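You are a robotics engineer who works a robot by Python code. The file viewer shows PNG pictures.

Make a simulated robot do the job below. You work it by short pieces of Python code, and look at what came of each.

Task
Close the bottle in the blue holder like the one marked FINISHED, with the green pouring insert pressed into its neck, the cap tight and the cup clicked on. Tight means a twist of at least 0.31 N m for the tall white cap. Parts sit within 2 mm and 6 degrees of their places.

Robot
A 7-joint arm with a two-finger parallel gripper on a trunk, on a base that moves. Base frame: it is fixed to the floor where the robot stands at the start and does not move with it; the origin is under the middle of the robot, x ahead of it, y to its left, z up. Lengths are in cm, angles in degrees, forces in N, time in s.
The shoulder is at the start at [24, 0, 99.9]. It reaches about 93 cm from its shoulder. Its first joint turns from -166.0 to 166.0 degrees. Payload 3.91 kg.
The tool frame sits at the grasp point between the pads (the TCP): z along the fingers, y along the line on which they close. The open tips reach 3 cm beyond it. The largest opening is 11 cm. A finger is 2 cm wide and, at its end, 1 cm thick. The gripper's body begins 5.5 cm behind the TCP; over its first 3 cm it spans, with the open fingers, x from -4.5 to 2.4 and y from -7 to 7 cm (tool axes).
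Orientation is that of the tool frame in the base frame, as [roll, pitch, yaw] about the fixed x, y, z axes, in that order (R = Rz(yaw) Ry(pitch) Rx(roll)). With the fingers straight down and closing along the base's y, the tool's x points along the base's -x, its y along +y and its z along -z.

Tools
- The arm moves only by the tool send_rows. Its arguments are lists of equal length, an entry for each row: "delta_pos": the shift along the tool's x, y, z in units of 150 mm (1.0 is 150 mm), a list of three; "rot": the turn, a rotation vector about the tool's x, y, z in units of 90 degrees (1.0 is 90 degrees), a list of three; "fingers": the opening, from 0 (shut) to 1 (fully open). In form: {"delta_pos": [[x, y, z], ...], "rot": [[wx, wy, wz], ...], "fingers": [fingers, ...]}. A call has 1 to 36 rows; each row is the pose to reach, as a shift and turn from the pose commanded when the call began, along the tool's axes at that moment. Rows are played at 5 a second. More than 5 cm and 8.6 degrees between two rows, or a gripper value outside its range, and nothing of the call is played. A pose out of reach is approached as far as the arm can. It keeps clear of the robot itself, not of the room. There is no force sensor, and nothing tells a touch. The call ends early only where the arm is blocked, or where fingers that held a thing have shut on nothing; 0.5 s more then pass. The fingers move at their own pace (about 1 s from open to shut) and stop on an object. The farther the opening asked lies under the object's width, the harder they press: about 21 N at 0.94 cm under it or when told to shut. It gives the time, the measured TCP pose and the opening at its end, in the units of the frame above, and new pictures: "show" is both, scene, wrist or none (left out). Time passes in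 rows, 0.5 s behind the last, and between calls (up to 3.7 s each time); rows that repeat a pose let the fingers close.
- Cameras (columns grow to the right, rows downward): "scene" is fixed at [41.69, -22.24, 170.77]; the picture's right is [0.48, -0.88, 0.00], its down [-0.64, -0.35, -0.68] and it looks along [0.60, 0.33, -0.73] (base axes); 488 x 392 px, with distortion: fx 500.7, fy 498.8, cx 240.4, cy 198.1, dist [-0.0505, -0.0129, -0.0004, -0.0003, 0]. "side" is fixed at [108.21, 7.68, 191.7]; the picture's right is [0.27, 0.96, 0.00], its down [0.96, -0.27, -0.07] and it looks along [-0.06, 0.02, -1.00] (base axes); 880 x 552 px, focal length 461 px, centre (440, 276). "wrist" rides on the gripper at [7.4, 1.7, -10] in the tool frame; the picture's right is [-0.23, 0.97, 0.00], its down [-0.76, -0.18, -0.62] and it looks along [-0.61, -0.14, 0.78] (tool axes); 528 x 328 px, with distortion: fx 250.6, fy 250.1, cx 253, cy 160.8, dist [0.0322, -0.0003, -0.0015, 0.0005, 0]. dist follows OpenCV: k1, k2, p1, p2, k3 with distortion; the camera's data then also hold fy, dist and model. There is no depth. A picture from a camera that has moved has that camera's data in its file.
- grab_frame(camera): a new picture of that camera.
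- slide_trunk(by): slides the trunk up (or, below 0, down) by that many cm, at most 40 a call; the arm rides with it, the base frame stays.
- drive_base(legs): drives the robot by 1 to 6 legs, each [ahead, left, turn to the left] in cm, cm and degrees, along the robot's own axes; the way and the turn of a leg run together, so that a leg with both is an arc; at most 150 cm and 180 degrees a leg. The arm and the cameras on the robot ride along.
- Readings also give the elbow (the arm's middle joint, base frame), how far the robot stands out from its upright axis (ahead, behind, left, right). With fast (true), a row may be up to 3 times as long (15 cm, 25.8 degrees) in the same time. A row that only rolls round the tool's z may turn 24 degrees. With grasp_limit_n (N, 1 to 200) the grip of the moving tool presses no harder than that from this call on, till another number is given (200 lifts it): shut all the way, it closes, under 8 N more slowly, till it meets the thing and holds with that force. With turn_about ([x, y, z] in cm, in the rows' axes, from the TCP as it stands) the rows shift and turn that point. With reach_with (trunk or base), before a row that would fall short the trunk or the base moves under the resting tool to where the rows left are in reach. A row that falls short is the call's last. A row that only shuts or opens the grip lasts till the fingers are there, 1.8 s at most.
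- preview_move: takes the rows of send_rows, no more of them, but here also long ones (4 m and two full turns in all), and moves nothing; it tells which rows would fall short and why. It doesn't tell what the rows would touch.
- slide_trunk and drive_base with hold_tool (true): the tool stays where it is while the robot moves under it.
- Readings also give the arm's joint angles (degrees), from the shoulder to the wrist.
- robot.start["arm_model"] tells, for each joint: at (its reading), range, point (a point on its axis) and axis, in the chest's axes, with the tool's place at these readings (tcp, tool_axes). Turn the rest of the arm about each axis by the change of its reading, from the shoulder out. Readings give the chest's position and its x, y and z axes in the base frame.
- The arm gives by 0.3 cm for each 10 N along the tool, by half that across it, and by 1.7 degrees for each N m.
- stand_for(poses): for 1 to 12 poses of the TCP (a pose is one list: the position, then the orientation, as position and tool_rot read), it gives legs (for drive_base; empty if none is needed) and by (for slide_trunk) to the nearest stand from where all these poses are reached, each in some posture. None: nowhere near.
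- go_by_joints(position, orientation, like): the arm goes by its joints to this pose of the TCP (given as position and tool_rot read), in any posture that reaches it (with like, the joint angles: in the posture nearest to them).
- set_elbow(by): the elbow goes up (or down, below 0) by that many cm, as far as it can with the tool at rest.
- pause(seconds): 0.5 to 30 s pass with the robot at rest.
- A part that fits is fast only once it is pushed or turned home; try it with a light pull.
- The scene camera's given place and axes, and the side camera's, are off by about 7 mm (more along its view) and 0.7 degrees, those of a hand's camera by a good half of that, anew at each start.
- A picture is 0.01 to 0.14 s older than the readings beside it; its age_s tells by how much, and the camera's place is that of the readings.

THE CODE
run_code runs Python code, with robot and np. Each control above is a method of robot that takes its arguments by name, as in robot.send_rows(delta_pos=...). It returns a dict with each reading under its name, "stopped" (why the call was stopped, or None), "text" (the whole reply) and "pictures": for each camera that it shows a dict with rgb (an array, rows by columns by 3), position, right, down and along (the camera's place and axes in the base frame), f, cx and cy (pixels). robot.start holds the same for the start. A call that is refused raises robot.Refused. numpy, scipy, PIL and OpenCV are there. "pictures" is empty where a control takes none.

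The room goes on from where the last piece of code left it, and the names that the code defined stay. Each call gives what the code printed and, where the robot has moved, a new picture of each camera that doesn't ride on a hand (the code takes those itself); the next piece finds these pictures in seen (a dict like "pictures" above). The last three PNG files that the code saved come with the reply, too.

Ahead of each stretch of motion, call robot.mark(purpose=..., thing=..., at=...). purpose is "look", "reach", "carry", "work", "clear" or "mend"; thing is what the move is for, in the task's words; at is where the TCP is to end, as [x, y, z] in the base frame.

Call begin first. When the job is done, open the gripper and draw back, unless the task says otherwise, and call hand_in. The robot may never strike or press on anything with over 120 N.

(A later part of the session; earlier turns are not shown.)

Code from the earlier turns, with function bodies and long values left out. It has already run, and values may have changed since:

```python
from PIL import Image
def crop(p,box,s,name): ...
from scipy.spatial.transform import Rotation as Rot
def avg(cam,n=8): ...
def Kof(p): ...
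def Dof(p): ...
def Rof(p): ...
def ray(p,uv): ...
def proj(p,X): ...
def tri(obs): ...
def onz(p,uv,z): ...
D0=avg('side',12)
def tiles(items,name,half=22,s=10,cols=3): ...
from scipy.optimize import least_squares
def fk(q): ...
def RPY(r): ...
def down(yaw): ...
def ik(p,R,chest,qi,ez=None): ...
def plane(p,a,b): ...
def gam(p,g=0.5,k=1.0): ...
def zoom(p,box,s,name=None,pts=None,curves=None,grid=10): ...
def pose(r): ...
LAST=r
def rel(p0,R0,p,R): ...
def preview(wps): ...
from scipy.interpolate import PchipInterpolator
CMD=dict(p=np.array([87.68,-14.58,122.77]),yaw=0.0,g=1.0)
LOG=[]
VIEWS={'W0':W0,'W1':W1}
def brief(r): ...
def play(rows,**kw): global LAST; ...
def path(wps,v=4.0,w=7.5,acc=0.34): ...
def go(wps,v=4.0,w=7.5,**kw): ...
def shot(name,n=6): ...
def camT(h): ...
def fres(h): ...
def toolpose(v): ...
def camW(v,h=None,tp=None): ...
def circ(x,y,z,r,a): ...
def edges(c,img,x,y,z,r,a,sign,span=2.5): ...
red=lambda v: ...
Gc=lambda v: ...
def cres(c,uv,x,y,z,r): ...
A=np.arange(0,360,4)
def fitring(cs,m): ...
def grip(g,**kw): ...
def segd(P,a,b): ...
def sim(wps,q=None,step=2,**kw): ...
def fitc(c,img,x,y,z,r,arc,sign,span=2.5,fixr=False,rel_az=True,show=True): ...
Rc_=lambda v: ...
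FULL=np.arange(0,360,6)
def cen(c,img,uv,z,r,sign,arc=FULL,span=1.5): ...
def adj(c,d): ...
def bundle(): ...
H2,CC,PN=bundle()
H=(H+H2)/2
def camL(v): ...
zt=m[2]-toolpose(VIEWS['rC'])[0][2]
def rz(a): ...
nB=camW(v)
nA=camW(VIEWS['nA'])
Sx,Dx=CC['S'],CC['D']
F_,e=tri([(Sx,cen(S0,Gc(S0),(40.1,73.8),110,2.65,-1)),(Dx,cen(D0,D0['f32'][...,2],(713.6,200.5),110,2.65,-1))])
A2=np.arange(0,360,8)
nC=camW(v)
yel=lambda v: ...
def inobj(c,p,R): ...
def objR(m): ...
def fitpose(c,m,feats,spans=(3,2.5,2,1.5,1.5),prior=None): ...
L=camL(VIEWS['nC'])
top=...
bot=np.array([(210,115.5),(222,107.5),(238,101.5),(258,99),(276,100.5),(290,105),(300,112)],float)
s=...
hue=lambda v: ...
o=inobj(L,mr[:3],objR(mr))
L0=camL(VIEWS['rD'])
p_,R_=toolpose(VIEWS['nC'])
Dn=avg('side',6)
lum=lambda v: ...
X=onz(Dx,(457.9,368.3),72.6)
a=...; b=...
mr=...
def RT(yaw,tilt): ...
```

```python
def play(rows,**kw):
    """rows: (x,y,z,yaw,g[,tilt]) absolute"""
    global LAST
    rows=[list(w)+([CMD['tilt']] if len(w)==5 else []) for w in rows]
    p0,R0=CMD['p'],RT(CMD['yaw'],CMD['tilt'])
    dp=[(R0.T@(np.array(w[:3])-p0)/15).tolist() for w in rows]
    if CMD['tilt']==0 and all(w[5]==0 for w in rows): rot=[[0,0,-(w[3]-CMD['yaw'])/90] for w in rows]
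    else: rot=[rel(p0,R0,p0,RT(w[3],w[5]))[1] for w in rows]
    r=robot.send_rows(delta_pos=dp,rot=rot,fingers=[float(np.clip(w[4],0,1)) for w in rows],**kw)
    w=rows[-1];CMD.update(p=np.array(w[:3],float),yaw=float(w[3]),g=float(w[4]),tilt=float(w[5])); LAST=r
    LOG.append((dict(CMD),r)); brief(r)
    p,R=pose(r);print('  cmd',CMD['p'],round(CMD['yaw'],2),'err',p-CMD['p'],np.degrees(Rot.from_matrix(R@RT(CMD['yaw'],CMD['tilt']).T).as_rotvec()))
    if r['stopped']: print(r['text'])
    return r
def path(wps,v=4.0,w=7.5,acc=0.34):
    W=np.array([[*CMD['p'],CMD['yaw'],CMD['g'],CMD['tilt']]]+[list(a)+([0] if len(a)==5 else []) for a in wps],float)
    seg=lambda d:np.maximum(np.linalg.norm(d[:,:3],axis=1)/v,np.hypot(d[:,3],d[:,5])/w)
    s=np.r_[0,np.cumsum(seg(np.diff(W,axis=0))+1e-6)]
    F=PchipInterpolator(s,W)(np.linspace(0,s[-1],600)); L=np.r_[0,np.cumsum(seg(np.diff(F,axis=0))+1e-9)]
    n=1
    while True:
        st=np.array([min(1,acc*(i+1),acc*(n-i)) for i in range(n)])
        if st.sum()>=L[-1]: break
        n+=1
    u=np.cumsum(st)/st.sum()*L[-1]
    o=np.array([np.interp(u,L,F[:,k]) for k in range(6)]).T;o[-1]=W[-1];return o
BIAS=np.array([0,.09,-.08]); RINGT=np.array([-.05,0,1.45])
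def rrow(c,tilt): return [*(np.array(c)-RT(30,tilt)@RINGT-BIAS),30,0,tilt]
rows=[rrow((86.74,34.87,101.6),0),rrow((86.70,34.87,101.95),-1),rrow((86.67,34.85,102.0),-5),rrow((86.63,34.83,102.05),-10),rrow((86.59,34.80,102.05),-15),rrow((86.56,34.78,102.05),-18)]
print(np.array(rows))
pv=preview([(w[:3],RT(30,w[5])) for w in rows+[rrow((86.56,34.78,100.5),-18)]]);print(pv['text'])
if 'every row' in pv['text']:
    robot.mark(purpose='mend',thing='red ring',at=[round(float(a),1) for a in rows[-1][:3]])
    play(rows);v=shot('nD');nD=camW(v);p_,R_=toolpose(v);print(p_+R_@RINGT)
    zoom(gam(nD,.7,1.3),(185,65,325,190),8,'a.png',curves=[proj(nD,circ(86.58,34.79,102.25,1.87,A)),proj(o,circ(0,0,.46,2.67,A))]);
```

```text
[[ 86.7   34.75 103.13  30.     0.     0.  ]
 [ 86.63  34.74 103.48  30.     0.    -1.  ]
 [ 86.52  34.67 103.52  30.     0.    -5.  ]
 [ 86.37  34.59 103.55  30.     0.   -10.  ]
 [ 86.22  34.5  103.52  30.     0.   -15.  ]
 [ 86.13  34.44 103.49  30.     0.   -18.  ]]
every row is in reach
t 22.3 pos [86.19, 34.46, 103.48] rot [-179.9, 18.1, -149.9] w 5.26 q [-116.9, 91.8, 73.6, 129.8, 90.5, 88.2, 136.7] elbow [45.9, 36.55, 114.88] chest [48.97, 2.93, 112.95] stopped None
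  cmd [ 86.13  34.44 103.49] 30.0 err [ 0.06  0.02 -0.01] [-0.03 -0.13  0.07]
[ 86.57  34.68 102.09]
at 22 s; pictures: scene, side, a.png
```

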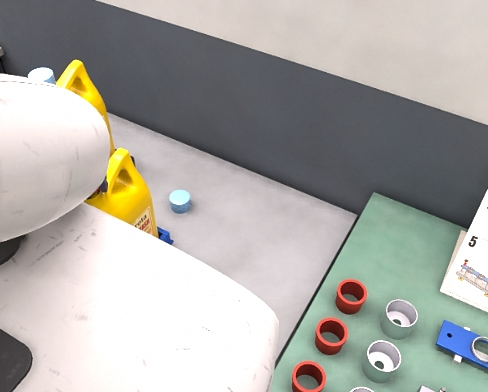

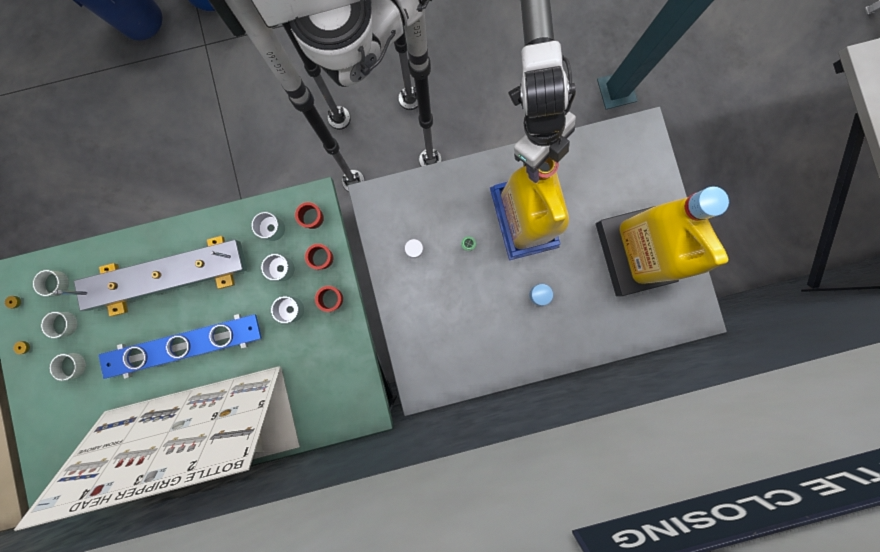

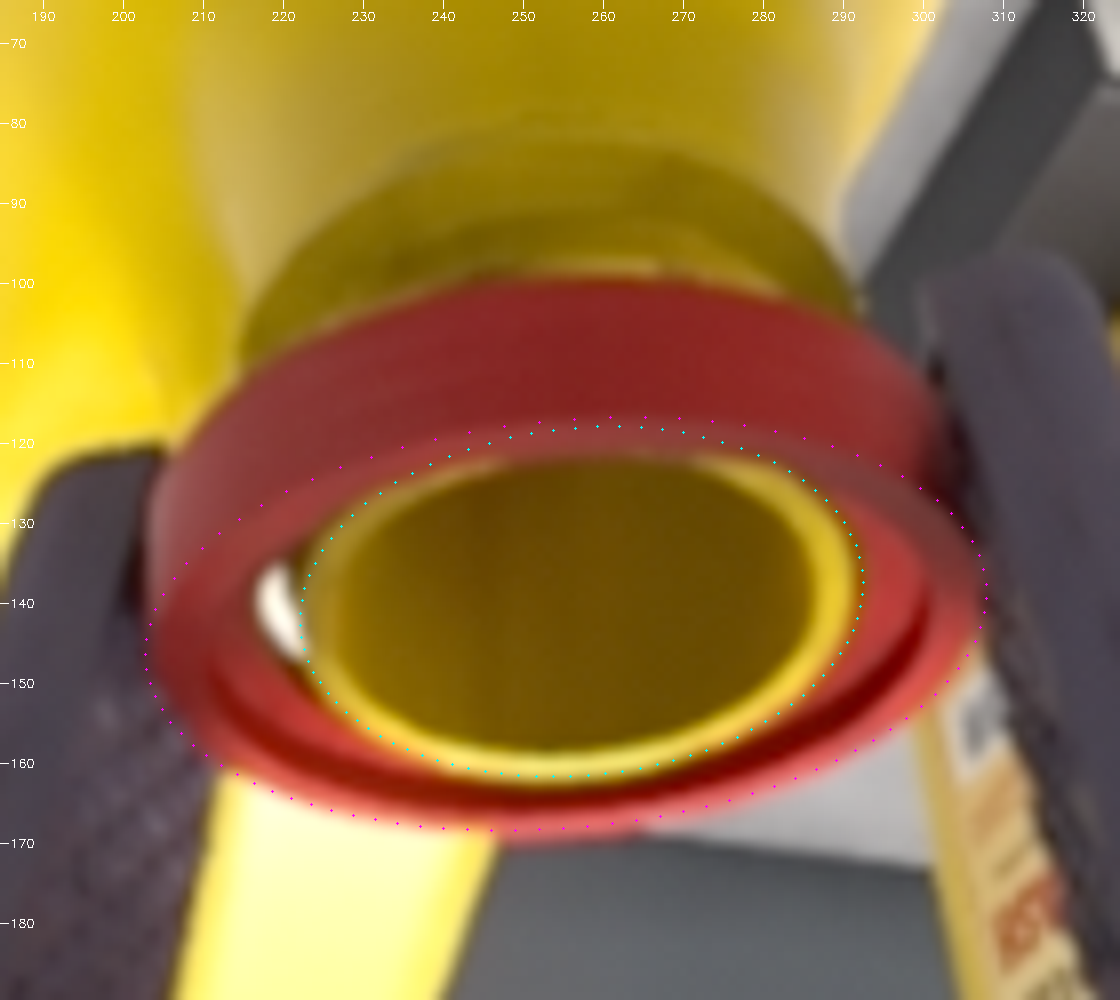

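```python
L=camL(VIEWS['nD'])
mr=fitpose(L,[.05,0,-1.45,1,24],[(Gc(L),-.45,2.71,np.arange(125,235,4),1),(Gc(L),.45,2.71,np.arange(-55,60,3),1),(Rc_(L),.45,2.36,np.arange(-60,60,4),1)],spans=(2,1.5,1.5))
print('ring world',p_+R_@down(0).T@mr[:3])
for z in [102.1,102.25,102.4]:
    fitc(nD,Gc(nD),86.6-(z-102.25)*1.2,34.79-(z-102.25)*.4,z,1.87,np.arange(-60,121,3),-1,2)
    fitc(nD,Gc(nD),86.6-(z-102.25)*1.2,34.79-(z-102.25)*.4,z,1.57,np.arange(-120,121,3),1,2)
Dn=adj(avg('side',6),np.zeros(6));Dn.update({k:Dx[k] for k in ('position','right','down','along')})
zoom(Dn,(520,145,570,190),18,'a.png',curves=[proj(Dn,circ(86.6,34.79,102.25,1.87,A2))]);
```

```text
pose [0.01, -0.014, -1.384, 1.239, 25.182] sd 0.65 [25, 25, 30]
ring world [ 86.52  34.64 102.14]
circle [86.831, 34.838, 1.892] z 102.1 sd 0.21 n 61 / 61
circle [86.757, 34.813, 1.637] z 102.1 sd 0.33 n 81 / 81
circle [86.65, 34.763, 1.859] z 102.25 sd 0.22 n 61 / 61
circle [86.577, 34.741, 1.607] z 102.25 sd 0.33 n 81 / 81
circle [86.468, 34.692, 1.824] z 102.4 sd 0.21 n 61 / 61
circle [86.397, 34.668, 1.578] z 102.4 sd 0.33 n 81 / 81
at 22 s; pictures: a.png
```

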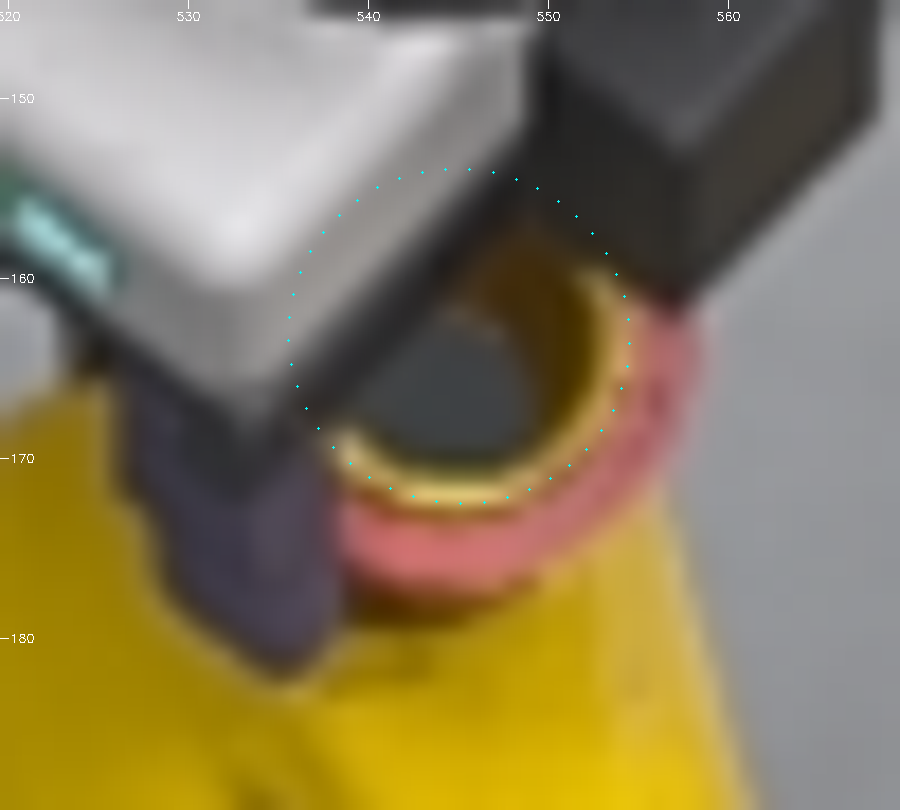

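```python
rows=[rrow((86.58,34.85,z),t) for z,t in ((101.9,-18.5),(101.55,-19),(101.1,-19.5),(100.7,-20),(100.4,-20))]
pv=preview([(w[:3],RT(30,w[5])) for w in rows]);print(pv['text'])
if 'every row' not in pv['text']: rows=[rrow((86.58,34.85,z),-18) for z in (101.9,101.55,101.1,100.7,100.4)]
robot.mark(purpose='carry',thing='red ring',at=[round(float(a),1) for a in rows[-1][:3]])
play(rows);v=shot('nE');nE=camW(v);p_,R_=toolpose(v);print(p_+R_@RINGT)
zoom(gam(nE,.7,1.3),(185,65,325,190),8,'a.png',curves=[proj(nE,circ(86.6,34.77,102.25,1.87,A)),proj(o,circ(0,0,.46,2.67,A))]);
```

```text
every row is in reach
t 23.6 pos [86.03, 34.5, 101.81] rot [-179.7, 20.0, -149.9] w 5.26 q [-117.1, 87.0, 73.7, 131.5, 95.2, 89.6, 136.6] elbow [45.52, 36.26, 111.86] chest [48.98, 3.01, 112.69] stopped None
  cmd [ 86.11  34.49 101.83] 30.0 err [-0.08  0.01 -0.02] [-0.24 -0.14 -0.  ]
[ 86.59  34.72 100.54]
at 24 s; pictures: scene, side, a.png
```

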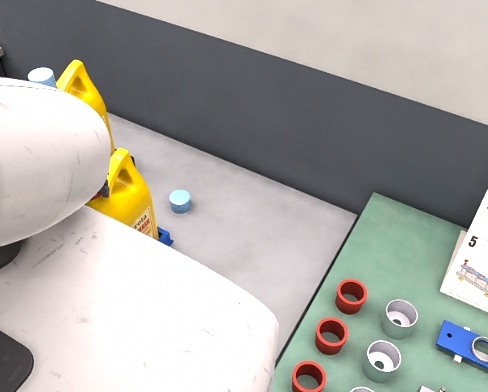

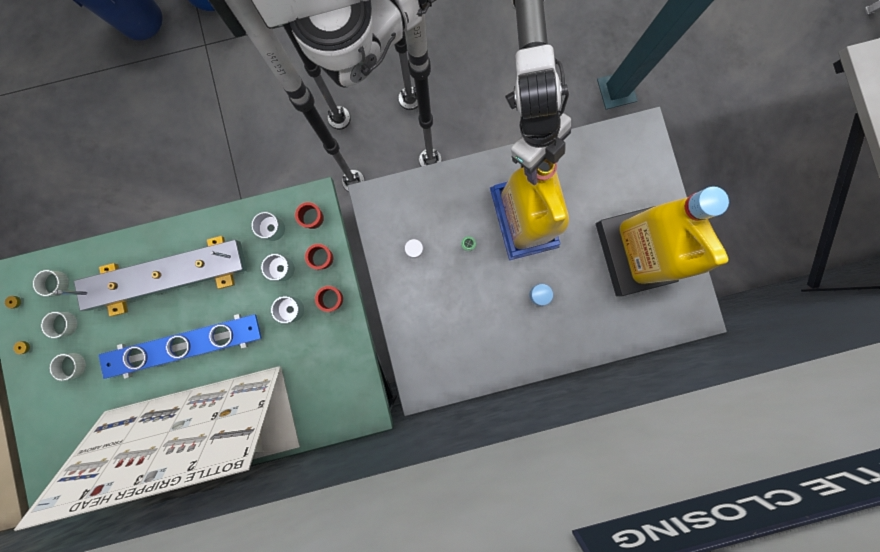

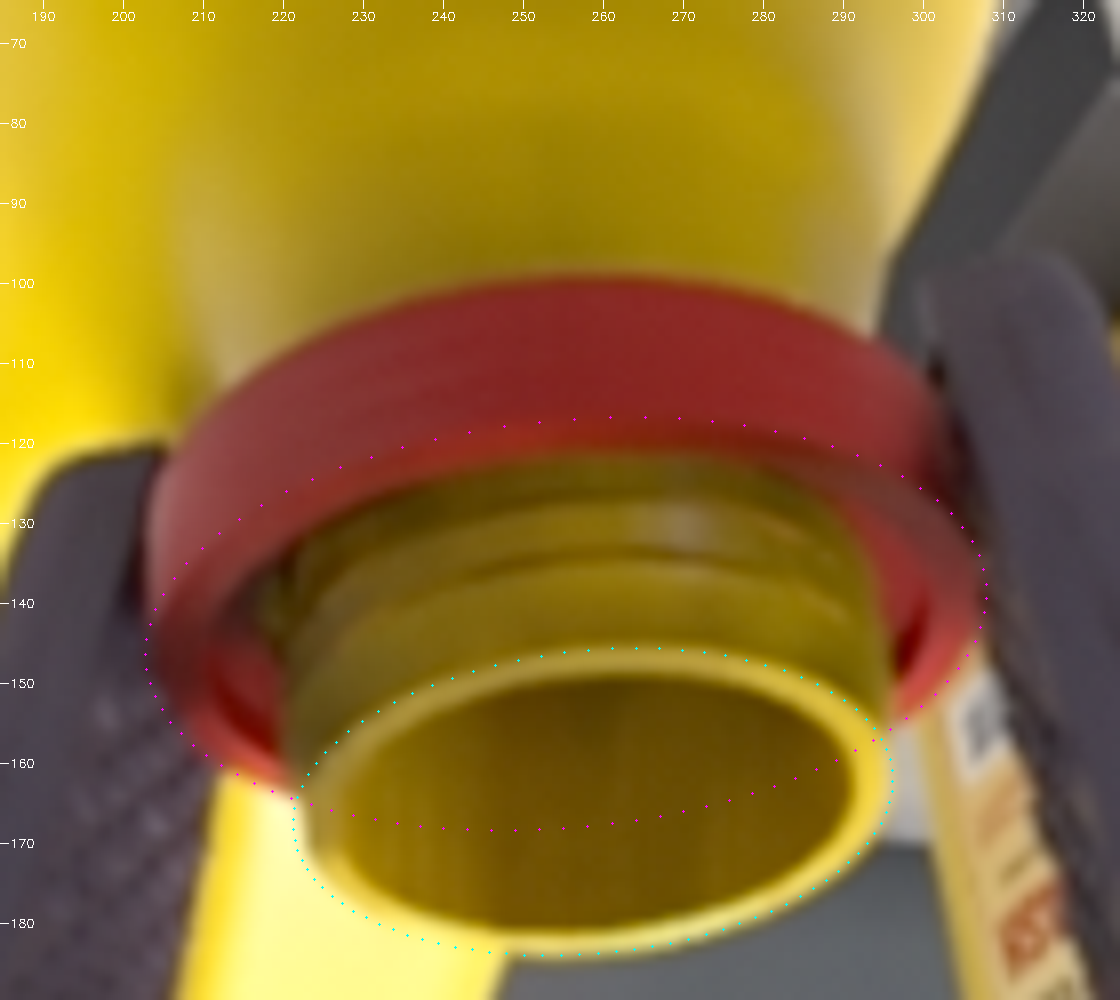

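```python
rows=[rrow((86.58,34.87,z),-20) for z in (100.15,99.9,99.7)]
pv=preview([(w[:3],RT(30,w[5])) for w in rows]);print(pv['text'])
robot.mark(purpose='work',thing='red ring',at=[round(float(a),1) for a in rows[-1][:3]])
play(rows);v=shot('nF');nF=camW(v);p_,R_=toolpose(v);print(p_+R_@RINGT)
mw=fitpose(nF,[86.6,34.77,100.2,0,3],[(Gc(nF),-.45,2.71,np.arange(125,235,4),1)],spans=(4,3,2),prior=lambda m:np.r_[(m[:2]-[86.6,34.77])/.05,m[3:]/5])
zoom(gam(nF,.7,1.3),(185,65,325,200),8,'a.png',curves=[proj(nF,circ(86.6,34.77,102.25,1.87,A)),proj(nF,circ(86.6,34.77,100.6,2.71,A)),proj(nF,circ(86.6,34.77,99.7,2.71,A))]);
```

```text
every row is in reach
t 24.4 pos [86.13, 34.47, 101.56] rot [-179.4, 20.3, -149.8] w 5.27 q [-117.0, 84.2, 73.4, 131.8, 96.9, 91.0, 137.2] elbow [45.72, 36.51, 110.43] chest [48.96, 2.95, 112.93] stopped None
  cmd [ 86.11  34.51 101.13] 30.0 err [ 0.02 -0.04  0.43] [-0.34 -0.54 -0.01]
[ 86.58  34.72 100.28]
pose [86.606, 34.748, 100.29, 1.821, -0.078] sd 0.2 [26]
at 24 s; pictures: scene, side, a.png
```

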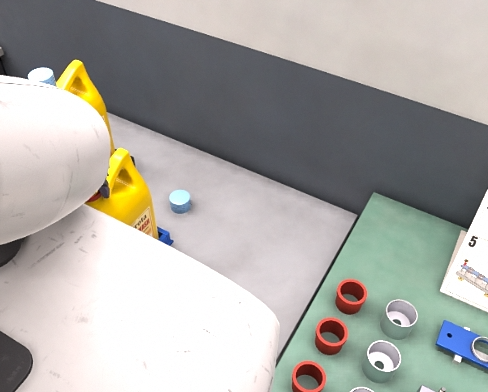

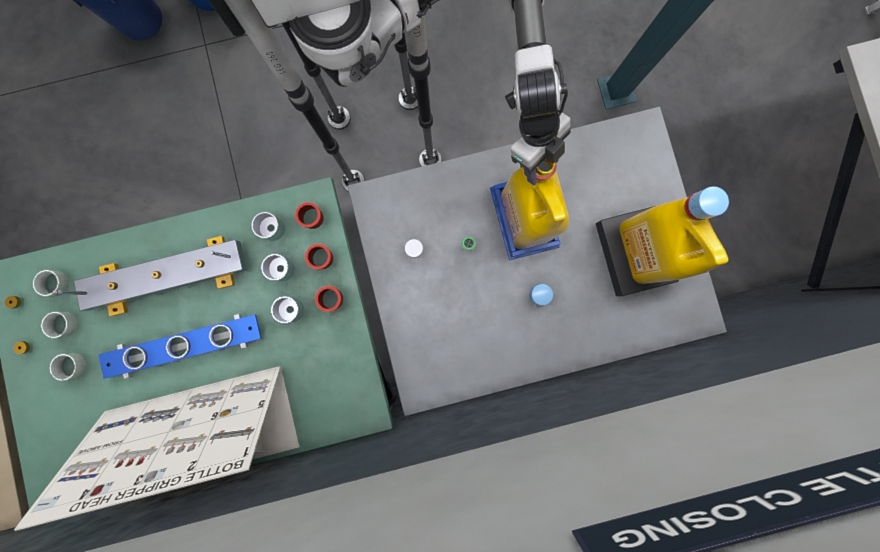

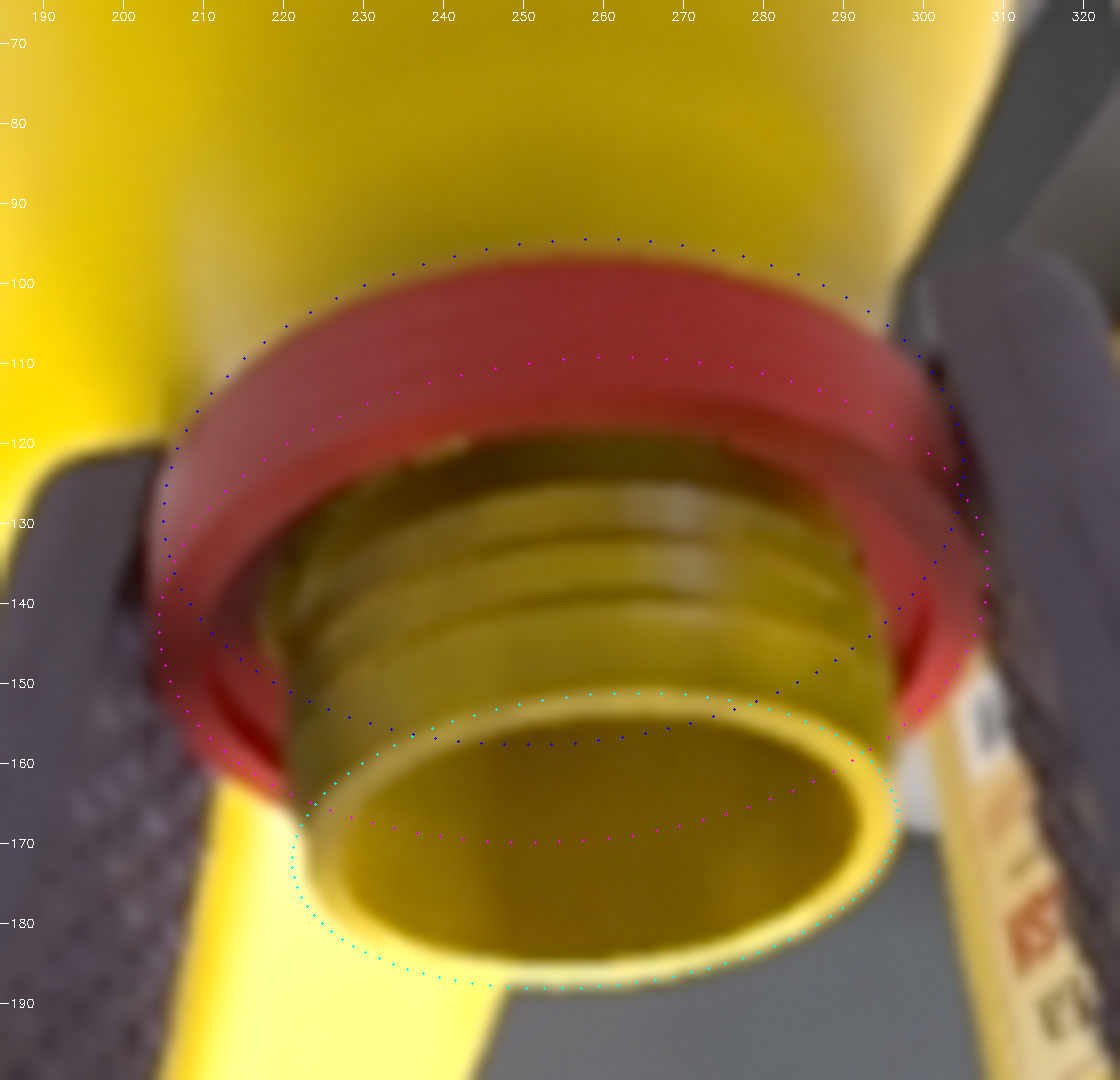

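```python
def profile(obs):
    Aa=[];bb=[]
    for c,uv in obs:
        o_,d=ray(c,uv);r0=np.hypot(*(o_[:2]-[86.6,34.77]));k=np.hypot(*d[:2])/-d[2]
        Aa.append([1,-k]);bb.append(r0-k*o_[2]); print('  r at z=100.1:',round(r0-k*(o_[2]-100.1),2),'slope',round(k,2))
    return np.linalg.lstsq(np.array(Aa),bb,rcond=None)[0]
print('collar outer',profile([(nA,(254,34.3)),(nB,(255,67.3)),(nC,(256,85)),(nD,(257,82))]))
print('collar inner',profile([(nA,(254,41)),(nC,(256,93.5)),(nD,(258,91))]))
az=np.degrees(np.arctan2(F_[1]-Sx['position'][1],F_[0]-Sx['position'][0]))
uv=edges(Sx,Gc(Sx),F_[0],F_[1],F_[2]-5.1,2.71,az+np.arange(130,230,5),1);print('fin ring bottom',least_squares(lambda z:cres(Sx,uv,F_[0],F_[1],z[0],2.71),[103.7]).x,F_)
# neck from all hand views, with hand-eye refinement
NE={}
for k,arcs in {'nA':[(1,np.arange(70,291,5),1,Rc_),(0,np.arange(90,271,5),-1,Rc_)],'nB':[(0,np.arange(-100,101,5),1,Rc_)],
 'nC':[(0,np.r_[np.arange(-100,-35,4),np.arange(36,101,4)],-1,Gc)],'nD':[(0,np.arange(-60,121,5),-1,Gc),(1,np.arange(-80,121,5),1,Gc)],
 'nE':[(0,np.arange(0,250,6),-1,Rc_),(1,FULL,1,Rc_)],'nF':[(0,np.arange(0,250,6),-1,Rc_),(1,FULL,1,Rc_)]}.items():
    c=camW(VIEWS[k]);NE[k]=[(i,edges(c,(f_(c)/255)**2.2,86.6,34.77,102.25,(1.87,1.6)[i],np.asarray(arc)+17,sg,2)) for i,arc,sg,f_ in arcs]
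ks=list(NE);tp={k:toolpose(VIEWS[k]) for k in ks}
def f(x):
    r=[fres(x[:8]),(x[3:6]-H2[3:6])/.12,x[13:]/np.tile([.045]*3+[.08]*3,len(ks))]
    for j,k in enumerate(ks):
        d=x[13+6*j:19+6*j];c=camW(VIEWS[k],x[:8],(tp[k][0]+d[:3],Rot.from_rotvec(np.radians(d[3:])).as_matrix()@tp[k][1]))
        for i,uv in NE[k]: r.append(cres(c,uv,*x[8:11],x[11+i])/.7)
    return np.concatenate(r)
s=least_squares(f,np.r_[H,86.6,34.77,102.25,1.87,1.6,np.zeros(6*len(ks))]);sd=np.sqrt(np.diag(np.linalg.inv(s.jac.T@s.jac)))
print(H,s.x[:8],'\nneck',s.x[8:13].round(3).tolist(),sd[8:13]);print(s.x[13:].reshape(-1,6));H3=s.x[:8];NECK=s.x[8:13]
```

```text
r at z=100.1: 2.26 slope 0.21
  r at z=100.1: 2.27 slope 0.33
  r at z=100.1: 2.19 slope 0.41
  r at z=100.1: 2.19 slope 0.82
collar outer [  2.28 100.23]
  r at z=100.1: 1.74 slope 0.24
  r at z=100.1: 1.72 slope 0.44
  r at z=100.1: 1.6 slope 0.87
collar inner [  1.8  100.32]
fin ring bottom [103.72] [103.07  60.32 108.82]
[-0.08 -0.22  0.27 -0.09 -0.22 -0.25  0.07  0.97] [-0.09 -0.21  0.24 -0.1  -0.13 -0.23  0.07  0.97] 
neck [86.562, 34.78, 102.253, 1.843, 1.616] [0.05 0.03 0.06 0.01 0.01]
[[ 0.01  0.01 -0.01  0.   -0.01  0.  ]
 [ 0.03 -0.01  0.04 -0.   -0.01 -0.  ]
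 [-0.01 -0.02 -0.03 -0.    0.    0.  ]
 [-0.02  0.04 -0.02  0.    0.01  0.  ]
 [ 0.01 -0.   -0.01 -0.01  0.07 -0.  ]
 [-0.01 -0.02  0.02  0.    0.   -0.  ]]
at 24 s; pictures: none, as the robot has not moved
```

```python
H=H3.copy()
BOT=np.array([[x,34.7+y,z] for x,y,z in [(84,0,102.5),(89,0,102.5),(86.6,-2.7,102.5),(84.7,-1.9,102.5),(86.6,2.7,102.5),(92,-1,100),(95,-1,102),(98,-1.3,102.3),(98,1.3,102.3)]]+[[x,34.7+y,z] for x in (84,88,92,96,99.5) for y in (-4.3,4.3) for z in (80,87,93)])
def clear(q,ch):
    pp=fk(q)[2]+ch;return round(segd(BOT,pp[1],pp[3]),1),round(segd(BOT,pp[3],pp[5]),1)
def sim(wps,q=None,step=2,**kw):
    q=np.array(LAST['joint angles']) if q is None else q;ch=np.array(LAST['chest position']);rows=path(wps,**kw)
    for i,w in enumerate(rows):
        q,e,el=ik(w[:3],RT(w[3],w[5]),ch,q)
        if i%step==0 or i==len(rows)-1: print(w.round(1),q.round(0),round(e,2),el.round(0),'clear',clear(q,ch))
    return q
q=sim([(85.5,34.2,109,32,.6,-12),(90,25,111,50,.55),(94.3,18.5,100,70,.5),(94.46,18.56,76.5,70,.5)])
ch=np.array(LAST['chest position'])
for n,p,y in [('ins',[94.46,18.56,76.5],70),('cap',[92,4.6,76],70),('cup',[112.1,32.75,76],60)]:
    for ez in [110,115,120,125,130]:
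        qq,e,el=ik(np.array(p),down(y),ch,q,ez);print(n,qq.round(0),round(e,2),el.round(0),clear(qq,ch))
```

```text
[ 85.9  34.5 102.4  30.    0.1 -19. ] [-116.   86.   72.  131.   95.   92.  137.] 0.0 [ 46.  37. 111.] clear (np.float64(36.0), np.float64(19.8))
[ 85.5  34.2 108.8  31.8   0.6 -12.5] [-112.   93.   65.  124.   82.  100.  136.] 0.0 [ 48.  37. 116.] clear (np.float64(35.6), np.float64(25.5))
[ 88.   28.8 110.7  42.2   0.6  -2.7] [-103.  100.   66.  120.   71.  104.  117.] 0.0 [ 54.  38. 121.] clear (np.float64(33.4), np.float64(26.5))
[ 91.4  22.8 109.8  56.2   0.5   0. ] [-95. 105.  70. 121.  67.  99.  94.] 0.0 [ 59.  38. 123.] clear (np.float64(31.3), np.float64(26.0))
[ 93.8  19.2 103.5  67.7   0.5   0. ] [-89. 103.  79. 124.  73.  92.  76.] 0.0 [ 63.  38. 122.] clear (np.float64(28.4), np.float64(21.8))
[94.4 18.5 95.9 70.   0.5  0. ] [-87.  99.  89. 126.  82.  86.  71.] 0.0 [ 64.  38. 119.] clear (np.float64(25.6), np.float64(16.3))
[94.4 18.5 88.2 70.   0.5  0. ] [-86.  94.  99. 126.  92.  81.  70.] 0.0 [ 65.  39. 115.] clear (np.float64(22.9), np.float64(10.8))
[94.5 18.5 80.4 70.   0.5  0. ] [-84.  88. 108. 123. 102.  76.  70.] 0.0 [ 66.  38. 110.] clear (np.float64(20.3), np.float64(6.8))
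[94.5 18.6 76.5 70.   0.5  0. ] [-84.  85. 113. 120. 107.  73.  70.] 0.0 [ 66.  38. 108.] clear (np.float64(19.0), np.float64(6.2))
ins [-82.  88. 114. 120. 105.  70.  69.] 0.0 [ 67.  38. 110.] (np.float64(19.0), np.float64(6.0))
ins [-78.  96. 120. 120. 101.  61.  67.] 0.0 [ 69.  38. 115.] (np.float64(19.4), np.float64(6.4))
ins [-72. 104. 127. 120.  96.  51.  65.] 0.0 [ 72.  36. 120.] (np.float64(20.9), np.float64(7.5))
ins [-65. 113. 136. 120.  90.  40.  64.] 0.0 [ 76.  33. 125.] (np.float64(23.6), np.float64(9.5))
ins [-54. 120. 147. 120.  82.  28.  65.] 0.0 [ 79.  28. 128.] (np.float64(26.3), np.float64(11.7))
cap [-66.  88. 118. 130. 111.  70.  42.] 0.0 [ 77.  34. 110.] (np.float64(10.5), np.float64(8.2))
cap [-61.  96. 123. 130. 108.  61.  38.] 0.0 [ 79.  33. 115.] (np.float64(13.4), np.float64(10.7))
cap [-55. 104. 129. 130. 105.  51.  35.] 0.0 [ 82.  30. 120.] (np.float64(17.7), np.float64(14.0))
cap [-47. 113. 137. 130. 102.  40.  31.] 0.0 [ 84.  26. 125.] (np.float64(22.9), np.float64(18.1))
cap [-36. 120. 147. 130. 100.  29.  27.] 0.0 [ 86.  21. 128.] (np.float64(27.7), np.float64(21.9))
cup [-62.  87. 113.  70.  85.  68. 113.] 0.0 [ 78.  33. 110.] (np.float64(9.3), np.float64(0.5))
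cup [-57.  96. 127.  70.  69.  58. 116.] 0.0 [ 81.  32. 114.] (np.float64(12.7), np.float64(2.2))
cup [-49. 104. 144.  70.  49.  49. 123.] 0.01 [ 84.  29. 119.] (np.float64(16.6), np.float64(4.7))
cup [-48. 104. 147.  70.  46.  47. 124.] 0.02 [ 84.  28. 119.] (np.float64(17.2), np.float64(5.0))
cup [-48. 104. 147.  70.  46.  47. 124.] 0.03 [ 84.  28. 119.] (np.float64(17.2), np.float64(5.0))
at 24 s; pictures: none, as the robot has not moved
```

```python
def clear(q,ch):
    pp=fk(q)[2]+ch;return float(round(segd(BOT,pp[1],pp[3]),1)),float(round(segd(BOT,pp[3],pp[5]),1))
for ch in [(49,-5,113),(49,-9,113),(51,-11,113),(51,-13,113),(51,-11,116),(49,-20,113)]:
    print(ch);ch=np.array(ch,float)
    for n,p,y in [('ins',[94.46,18.56,76.5],70),('cap',[92,4.6,76],70),('cup',[112.1,32.75,76.5],70),('neck',[86.6,34.8,112],40)]:
        out=[]
        for ez in [108,114,120,126]:
            qq,e,el=ik(np.array(p),down(y),ch,q,ez);out.append((int(el[2]),int(qq[3]),round(float(e),1),clear(qq,ch)))
        print('  ',n,out)
ch=np.array(LAST['chest position'])
for n,p,y in [('ins',[94.46,18.56,76.5],70),('cap',[92,4.6,76],70),('cup',[112.1,32.75,76.5],70),('neck',[86.6,34.8,112],40)]:
    qq,e,el=ik(np.array(p),down(y),ch,np.array([20,95,-100,110,-90,80,-100.]));print('mirror',n,qq.round(0),e.round(2),el.round(0),clear(qq,ch))
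```

```text
(49, -5, 113)
   ins [(108, 113, 0.0, (22.8, 9.9)), (113, 113, 0.0, (22.6, 9.5)), (119, 113, 0.0, (23.9, 10.1)), (125, 113, 0.0, (26.6, 11.7))]
   cap [(107, 127, 0.0, (17.3, 14.2)), (113, 127, 0.0, (17.8, 14.6)), (119, 127, 0.0, (20.7, 16.9)), (125, 127, 0.0, (25.9, 20.4))]
   cup [(107, 55, 0.0, (11.3, 3.9)), (113, 55, 0.0, (14.5, 4.7)), (115, 55, 0.0, (17.4, 6.2)), (116, 55, 0.0, (17.4, 6.2))]
   neck [(116, 98, 0.0, (33.2, 25.9)), (116, 98, 0.0, (33.2, 25.9)), (120, 98, 0.0, (35.7, 27.3)), (125, 98, 0.0, (39.3, 29.0))]
(49, -9, 113)
   ins [(108, 108, 0.0, (25.0, 11.3)), (113, 108, 0.0, (24.7, 10.9)), (119, 108, 0.0, (25.6, 11.4)), (125, 108, 0.0, (28.0, 12.6))]
   cap [(107, 125, 0.0, (21.1, 17.4)), (113, 125, 0.0, (21.0, 17.3)), (119, 125, 0.0, (23.1, 18.8)), (125, 125, 0.0, (27.6, 21.6))]
   cup [(107, 43, 0.0, (14.6, 5.9)), (112, 43, 0.0, (17.3, 6.8)), (113, 44, 0.0, (18.3, 7.2)), (113, 44, 0.1, (18.3, 7.2))]
   neck [(116, 91, 0.0, (33.4, 26.0)), (116, 91, 0.0, (33.4, 26.0)), (120, 91, 0.0, (36.0, 27.3)), (125, 91, 0.0, (40.1, 29.0))]
(51, -11, 113)
   ins [(108, 109, 0.0, (26.0, 12.0)), (113, 109, 0.0, (25.6, 11.5)), (119, 109, 0.0, (26.3, 11.9)), (125, 109, 0.0, (28.6, 12.6))]
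   cap [(108, 127, 0.0, (22.7, 18.6)), (113, 127, 0.0, (22.3, 18.3)), (119, 127, 0.0, (24.0, 19.5)), (125, 127, 0.0, (28.0, 21.9))]
   cup [(107, 45, 0.0, (15.3, 6.3)), (112, 45, 0.0, (17.9, 7.1)), (113, 45, 0.0, (19.1, 7.6)), (113, 45, 0.1, (19.1, 7.6))]
   neck [(116, 89, 0.0, (33.5, 26.0)), (117, 89, 0.0, (33.5, 26.1)), (120, 89, 0.0, (36.0, 27.3)), (125, 89, 0.0, (40.2, 29.1))]
(51, -13, 113)
   ins [(108, 106, 0.0, (27.0, 12.5)), (113, 106, 0.0, (26.5, 12.2)), (119, 106, 0.0, (27.2, 12.5)), (125, 106, 0.0, (29.4, 12.6))]
   cap [(108, 125, 0.0, (24.6, 20.1)), (113, 125, 0.0, (24.1, 19.7)), (119, 125, 0.0, (25.4, 20.5)), (125, 125, 0.0, (29.1, 22.6))]
   cup [(107, 37, 0.0, (17.4, 7.5)), (111, 37, 0.0, (19.7, 8.3)), (111, 38, 0.0, (20.0, 8.4)), (111, 38, 0.1, (20.0, 8.4))]
   neck [(117, 85, 0.0, (33.6, 26.1)), (117, 85, 0.0, (33.6, 26.1)), (120, 85, 0.0, (36.0, 27.3)), (125, 85, 0.0, (40.4, 29.0))]
(51, -11, 116)
   ins [(108, 106, 0.0, (26.3, 12.1)), (113, 106, 0.0, (25.6, 11.6)), (119, 106, 0.0, (26.1, 11.7)), (125, 106, 0.0, (28.2, 12.6))]
   cap [(108, 124, 0.0, (23.2, 19.0)), (113, 124, 0.0, (22.3, 18.3)), (119, 124, 0.0, (23.6, 19.2)), (125, 124, 0.0, (27.5, 21.6))]
   cup [(107, 41, 0.0, (16.0, 6.7)), (112, 41, 0.0, (18.2, 7.3)), (113, 41, 0.0, (19.6, 7.9)), (114, 41, 0.1, (19.6, 7.9))]
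   neck [(117, 92, 0.0, (33.7, 26.1)), (117, 92, 0.0, (33.7, 26.1)), (120, 92, 0.0, (36.1, 27.3)), (125, 92, 0.0, (40.4, 29.1))]
(49, -20, 113)
   ins [(108, 92, 0.0, (30.4, 12.6)), (113, 92, 0.0, (30.0, 12.6)), (119, 92, 0.0, (30.8, 12.6)), (124, 92, 0.0, (32.8, 12.6))]
   cap [(108, 115, 0.0, (30.8, 23.3)), (113, 115, 0.0, (30.2, 23.7)), (119, 115, 0.0, (31.0, 24.0)), (125, 115, 0.0, (33.9, 25.4))]
   cup [(105, 11, 3.5, (27.3, 9.3)), (105, 11, 3.5, (27.3, 9.3)), (105, 11, 3.5, (27.3, 9.3)), (105, 11, 3.5, (27.3, 9.3))]
   neck [(117, 65, 0.0, (33.8, 26.2)), (117, 65, 0.0, (33.8, 26.2)), (120, 65, 0.0, (35.9, 27.3)), (125, 65, 0.0, (40.3, 29.0))]
mirror ins [  32.   93. -118.  120. -102.   64. -160.] 0.0 [ 91. -14. 113.] (39.7, 12.6)
mirror cap [  51.  102. -127.  130. -106.   54. -170.] 0.0 [ 84. -23. 118.] (40.8, 26.0)
mirror cup [   6.   90. -114.   79.  -90.   65. -172.] 3.66 [ 95.   3. 111.] (30.8, 9.4)
mirror neck [  11.  109.  -73.  111.  -65.   98. -115.] 0.0 [ 93.  -0. 126.] (36.6, 29.0)
at 24 s; pictures: none, as the robot has not moved
```

```python
robot.mark(purpose='clear',thing='red ring',at=[88,33.5,111])
p=CMD['p'].copy()
play([[p[0],p[1],p[2]+.45,30,.5,-20],[p[0],p[1],p[2]+.55,30,.62,-20],[p[0],p[1],p[2]+.6,30,.64,-20]])
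if LAST['gripper_width']>6.3:
    go([(86.2,34.5,106.5,32,.64,-12),(88,33.5,111,45,.55,0)]);v=shot('nG')
    crop(gam(v,.8,1.1),(0,0,528,328),2,'a.png');DnG=avg('side',6);crop(DnG,(490,130,590,230),8,'c.png')
    robot.mark(purpose='reach',thing='green pouring insert',at=[94.5,18.6,76.8])
    r=robot.drive_base(legs=[[1,-14,0]]);print(r['text']);LAST=r;v=shot('iA')
    crop(gam(v,.8,1.1),(0,0,528,328),2,'b.png')
```

```text
t 25.3 pos [86.03, 34.51, 101.71] rot [-179.9, 19.9, -150.0] w 7.08 q [-116.6, 84.8, 73.2, 131.5, 96.4, 91.6, 137.1] elbow [45.94, 36.64, 110.65] chest [49.01, 3.0, 112.9] stopped None
  cmd [ 86.11  34.51 101.73] 30.0 err [-0.08  0.   -0.02] [-0.13  0.04 -0.03]
t 27.2 pos [87.92, 33.41, 110.97] rot [-179.9, 0.0, -134.9] w 5.96 q [-105.7, 105.6, 71.5, 112.3, 68.2, 100.5, 123.8] elbow [52.63, 37.05, 123.82] chest [49.01, 3.0, 112.94] stopped None
  cmd [ 88.   33.5 111. ] 45.0 err [-0.08 -0.09 -0.03] [-0.07 -0.07  0.1 ]
t: 29.2
position: [88.9, 19.43, 110.88]
tool_rot: [-179.9, 0.0, -134.9]
gripper_width: 5.96
joint angles: [-105.7, 105.5, 71.5, 112.3, 68.3, 100.5, 123.8]
elbow: [53.91, 23.12, 123.64]
trunk travel left (down, up): [-64.4, 3.8]
robot x, y, heading: [35.7, -10.82, 0.1]
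stands out: [58.7, 34.0, 40.7, 34.0]
chest position: [49.9, -11.09, 112.95]
chest axes: [[1.0, 0.0014, -0.0001], [-0.0014, 1.0, 0.0003], [0.0001, -0.0003, 1.0]]
at 29 s; pictures: scene, side, a.png, c.png, b.png
```

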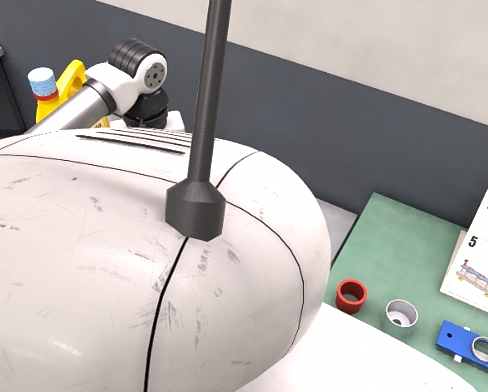

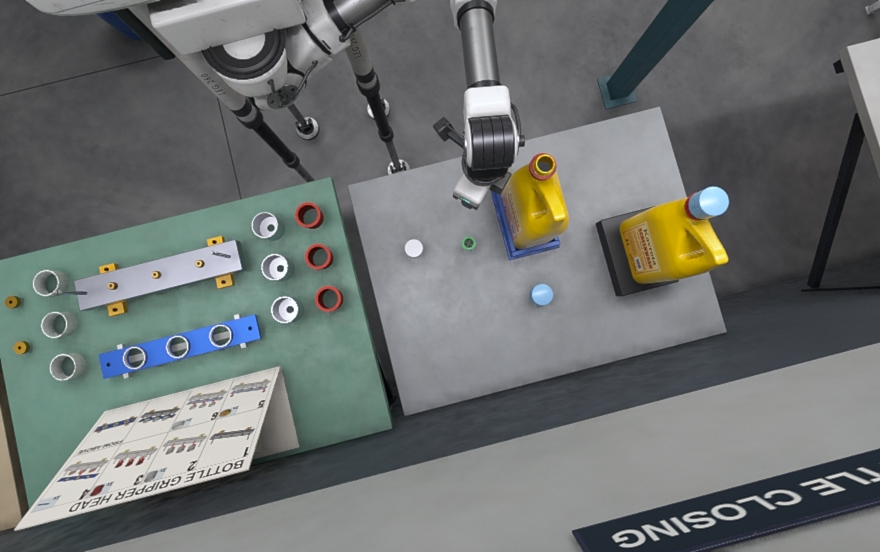

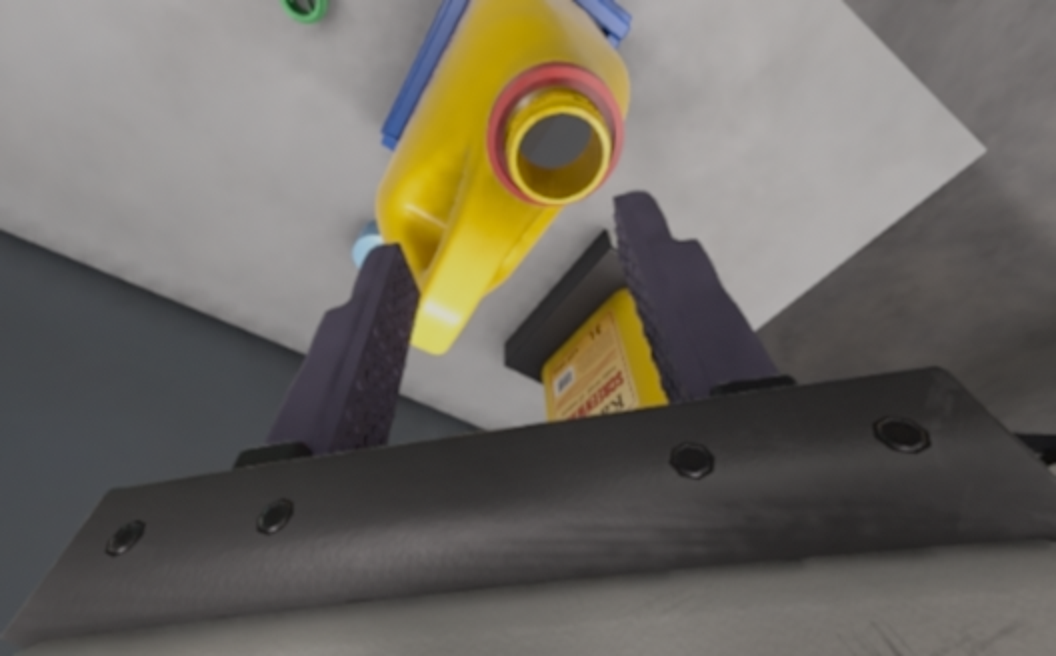

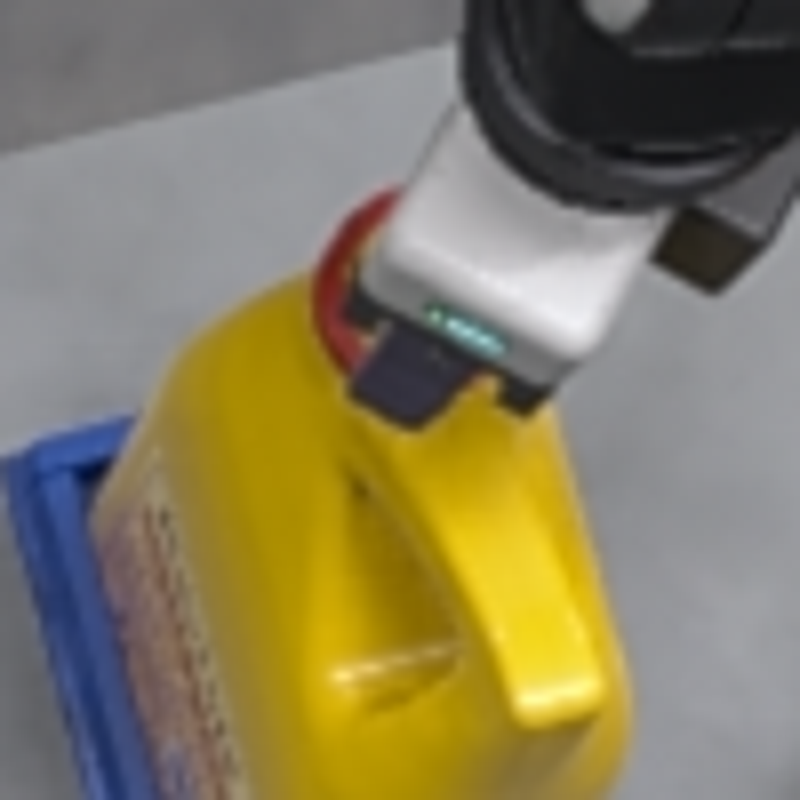

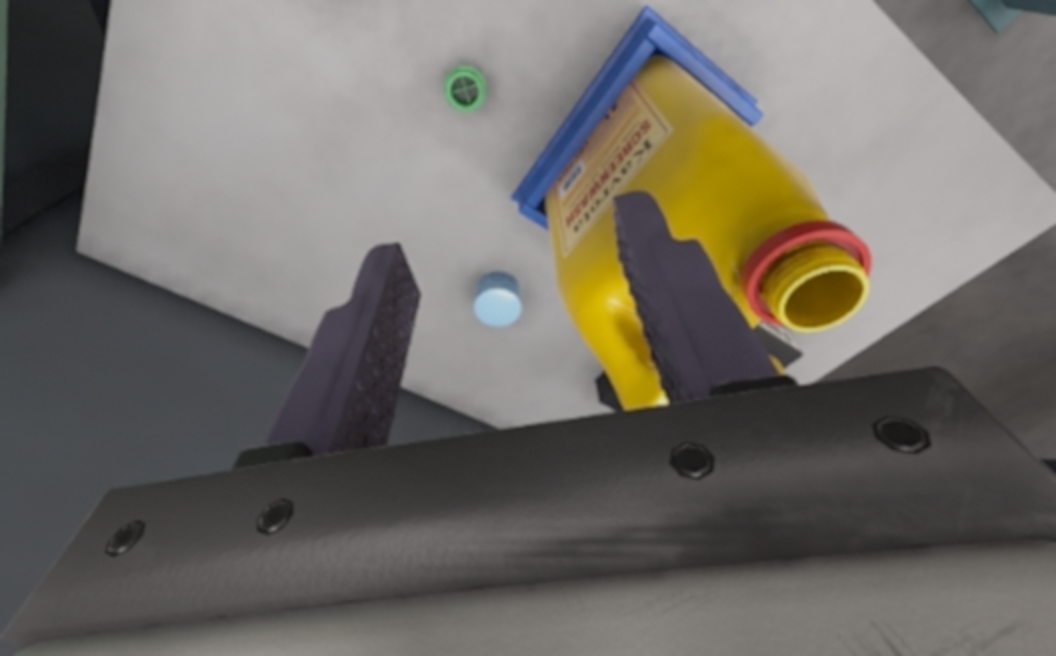

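```python
lin=lambda im:(np.clip(im,0,255)/255)**2.2
CMD['p']=np.array([88.92,19.45,110.95])
for k in ['nG','iA']:
    c=camW(VIEWS[k]);fitc(c,lin(Rc_(c)),*NECK[:3],1.61,FULL,1,2)
    fitpose(c,[86.6,34.77,100.3,0,0],[(Gc(c),-.45,2.71,np.arange(110,250,4),1)],spans=(3,2,2),prior=lambda m:np.r_[(m[:2]-NECK[:2])/.07,m[3:]/2])
c=camW(VIEWS['iA']);print(onz(c,(232.5,44.7),74.4),onz(c,(249,152.5),75.6))
wp=[(93.5,18.4,98,58,.5),(94.46,18.56,82,60,.48)]
sim(wp,step=4)
go(wp);v=shot('iB');iB=camW(v);print(clear(np.array(LAST['joint angles']),np.array(LAST['chest position'])))
zoom(gam(iB,.8,1.2),(210,45,295,125),12,'a.png');
```

```text
circle [86.501, 34.779, 1.632] z 102.25304718431906 sd 0.08 n 60 / 60
pose [86.523, 34.74, 100.083, -0.193, 0.2] sd 0.17 [35]
circle [86.499, 34.572, 1.6] z 102.25304718431906 sd 0.13 n 60 / 60
pose [86.548, 34.786, 100.0, 0.179, -0.038] sd 0.36 [32]
[94.24 18.54 74.4 ] [111.61  32.57  75.6 ]
[ 89.5  19.3 109.8  46.6   0.5   0. ] [-105.  105.   73.  113.   69.   99.  122.] 0.0 [ 54.  23. 123.] clear (38.1, 29.1)
[93.6 18.4 96.9 58.2  0.5  0. ] [-99.  98.  88. 114.  82.  88. 106.] 0.0 [ 58.  25. 118.] clear (31.9, 19.4)
[94.5 18.5 83.3 60.   0.5  0. ] [-96.  88. 103. 111.  96.  79. 104.] 0.0 [ 60.  25. 111.] clear (27.6, 12.2)
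[94.5 18.6 82.  60.   0.5  0. ] [-96.  87. 104. 111.  98.  78. 104.] 0.0 [ 60.  25. 110.] clear (27.3, 12.0)
t 31.7 pos [94.45, 18.52, 81.88] rot [-180.0, 0.1, -119.8] w 5.38 q [-95.5, 88.0, 104.4, 111.0, 97.3, 77.3, 103.3] elbow [59.9, 24.76, 111.08] chest [49.89, -11.1, 112.95] stopped None
  cmd [94.46 18.56 82.  ] 60.0 err [-0.01 -0.04 -0.12] [ 0.09 -0.05  0.2 ]
(27.3, 12.1)
at 32 s; pictures: scene, side, a.png
```

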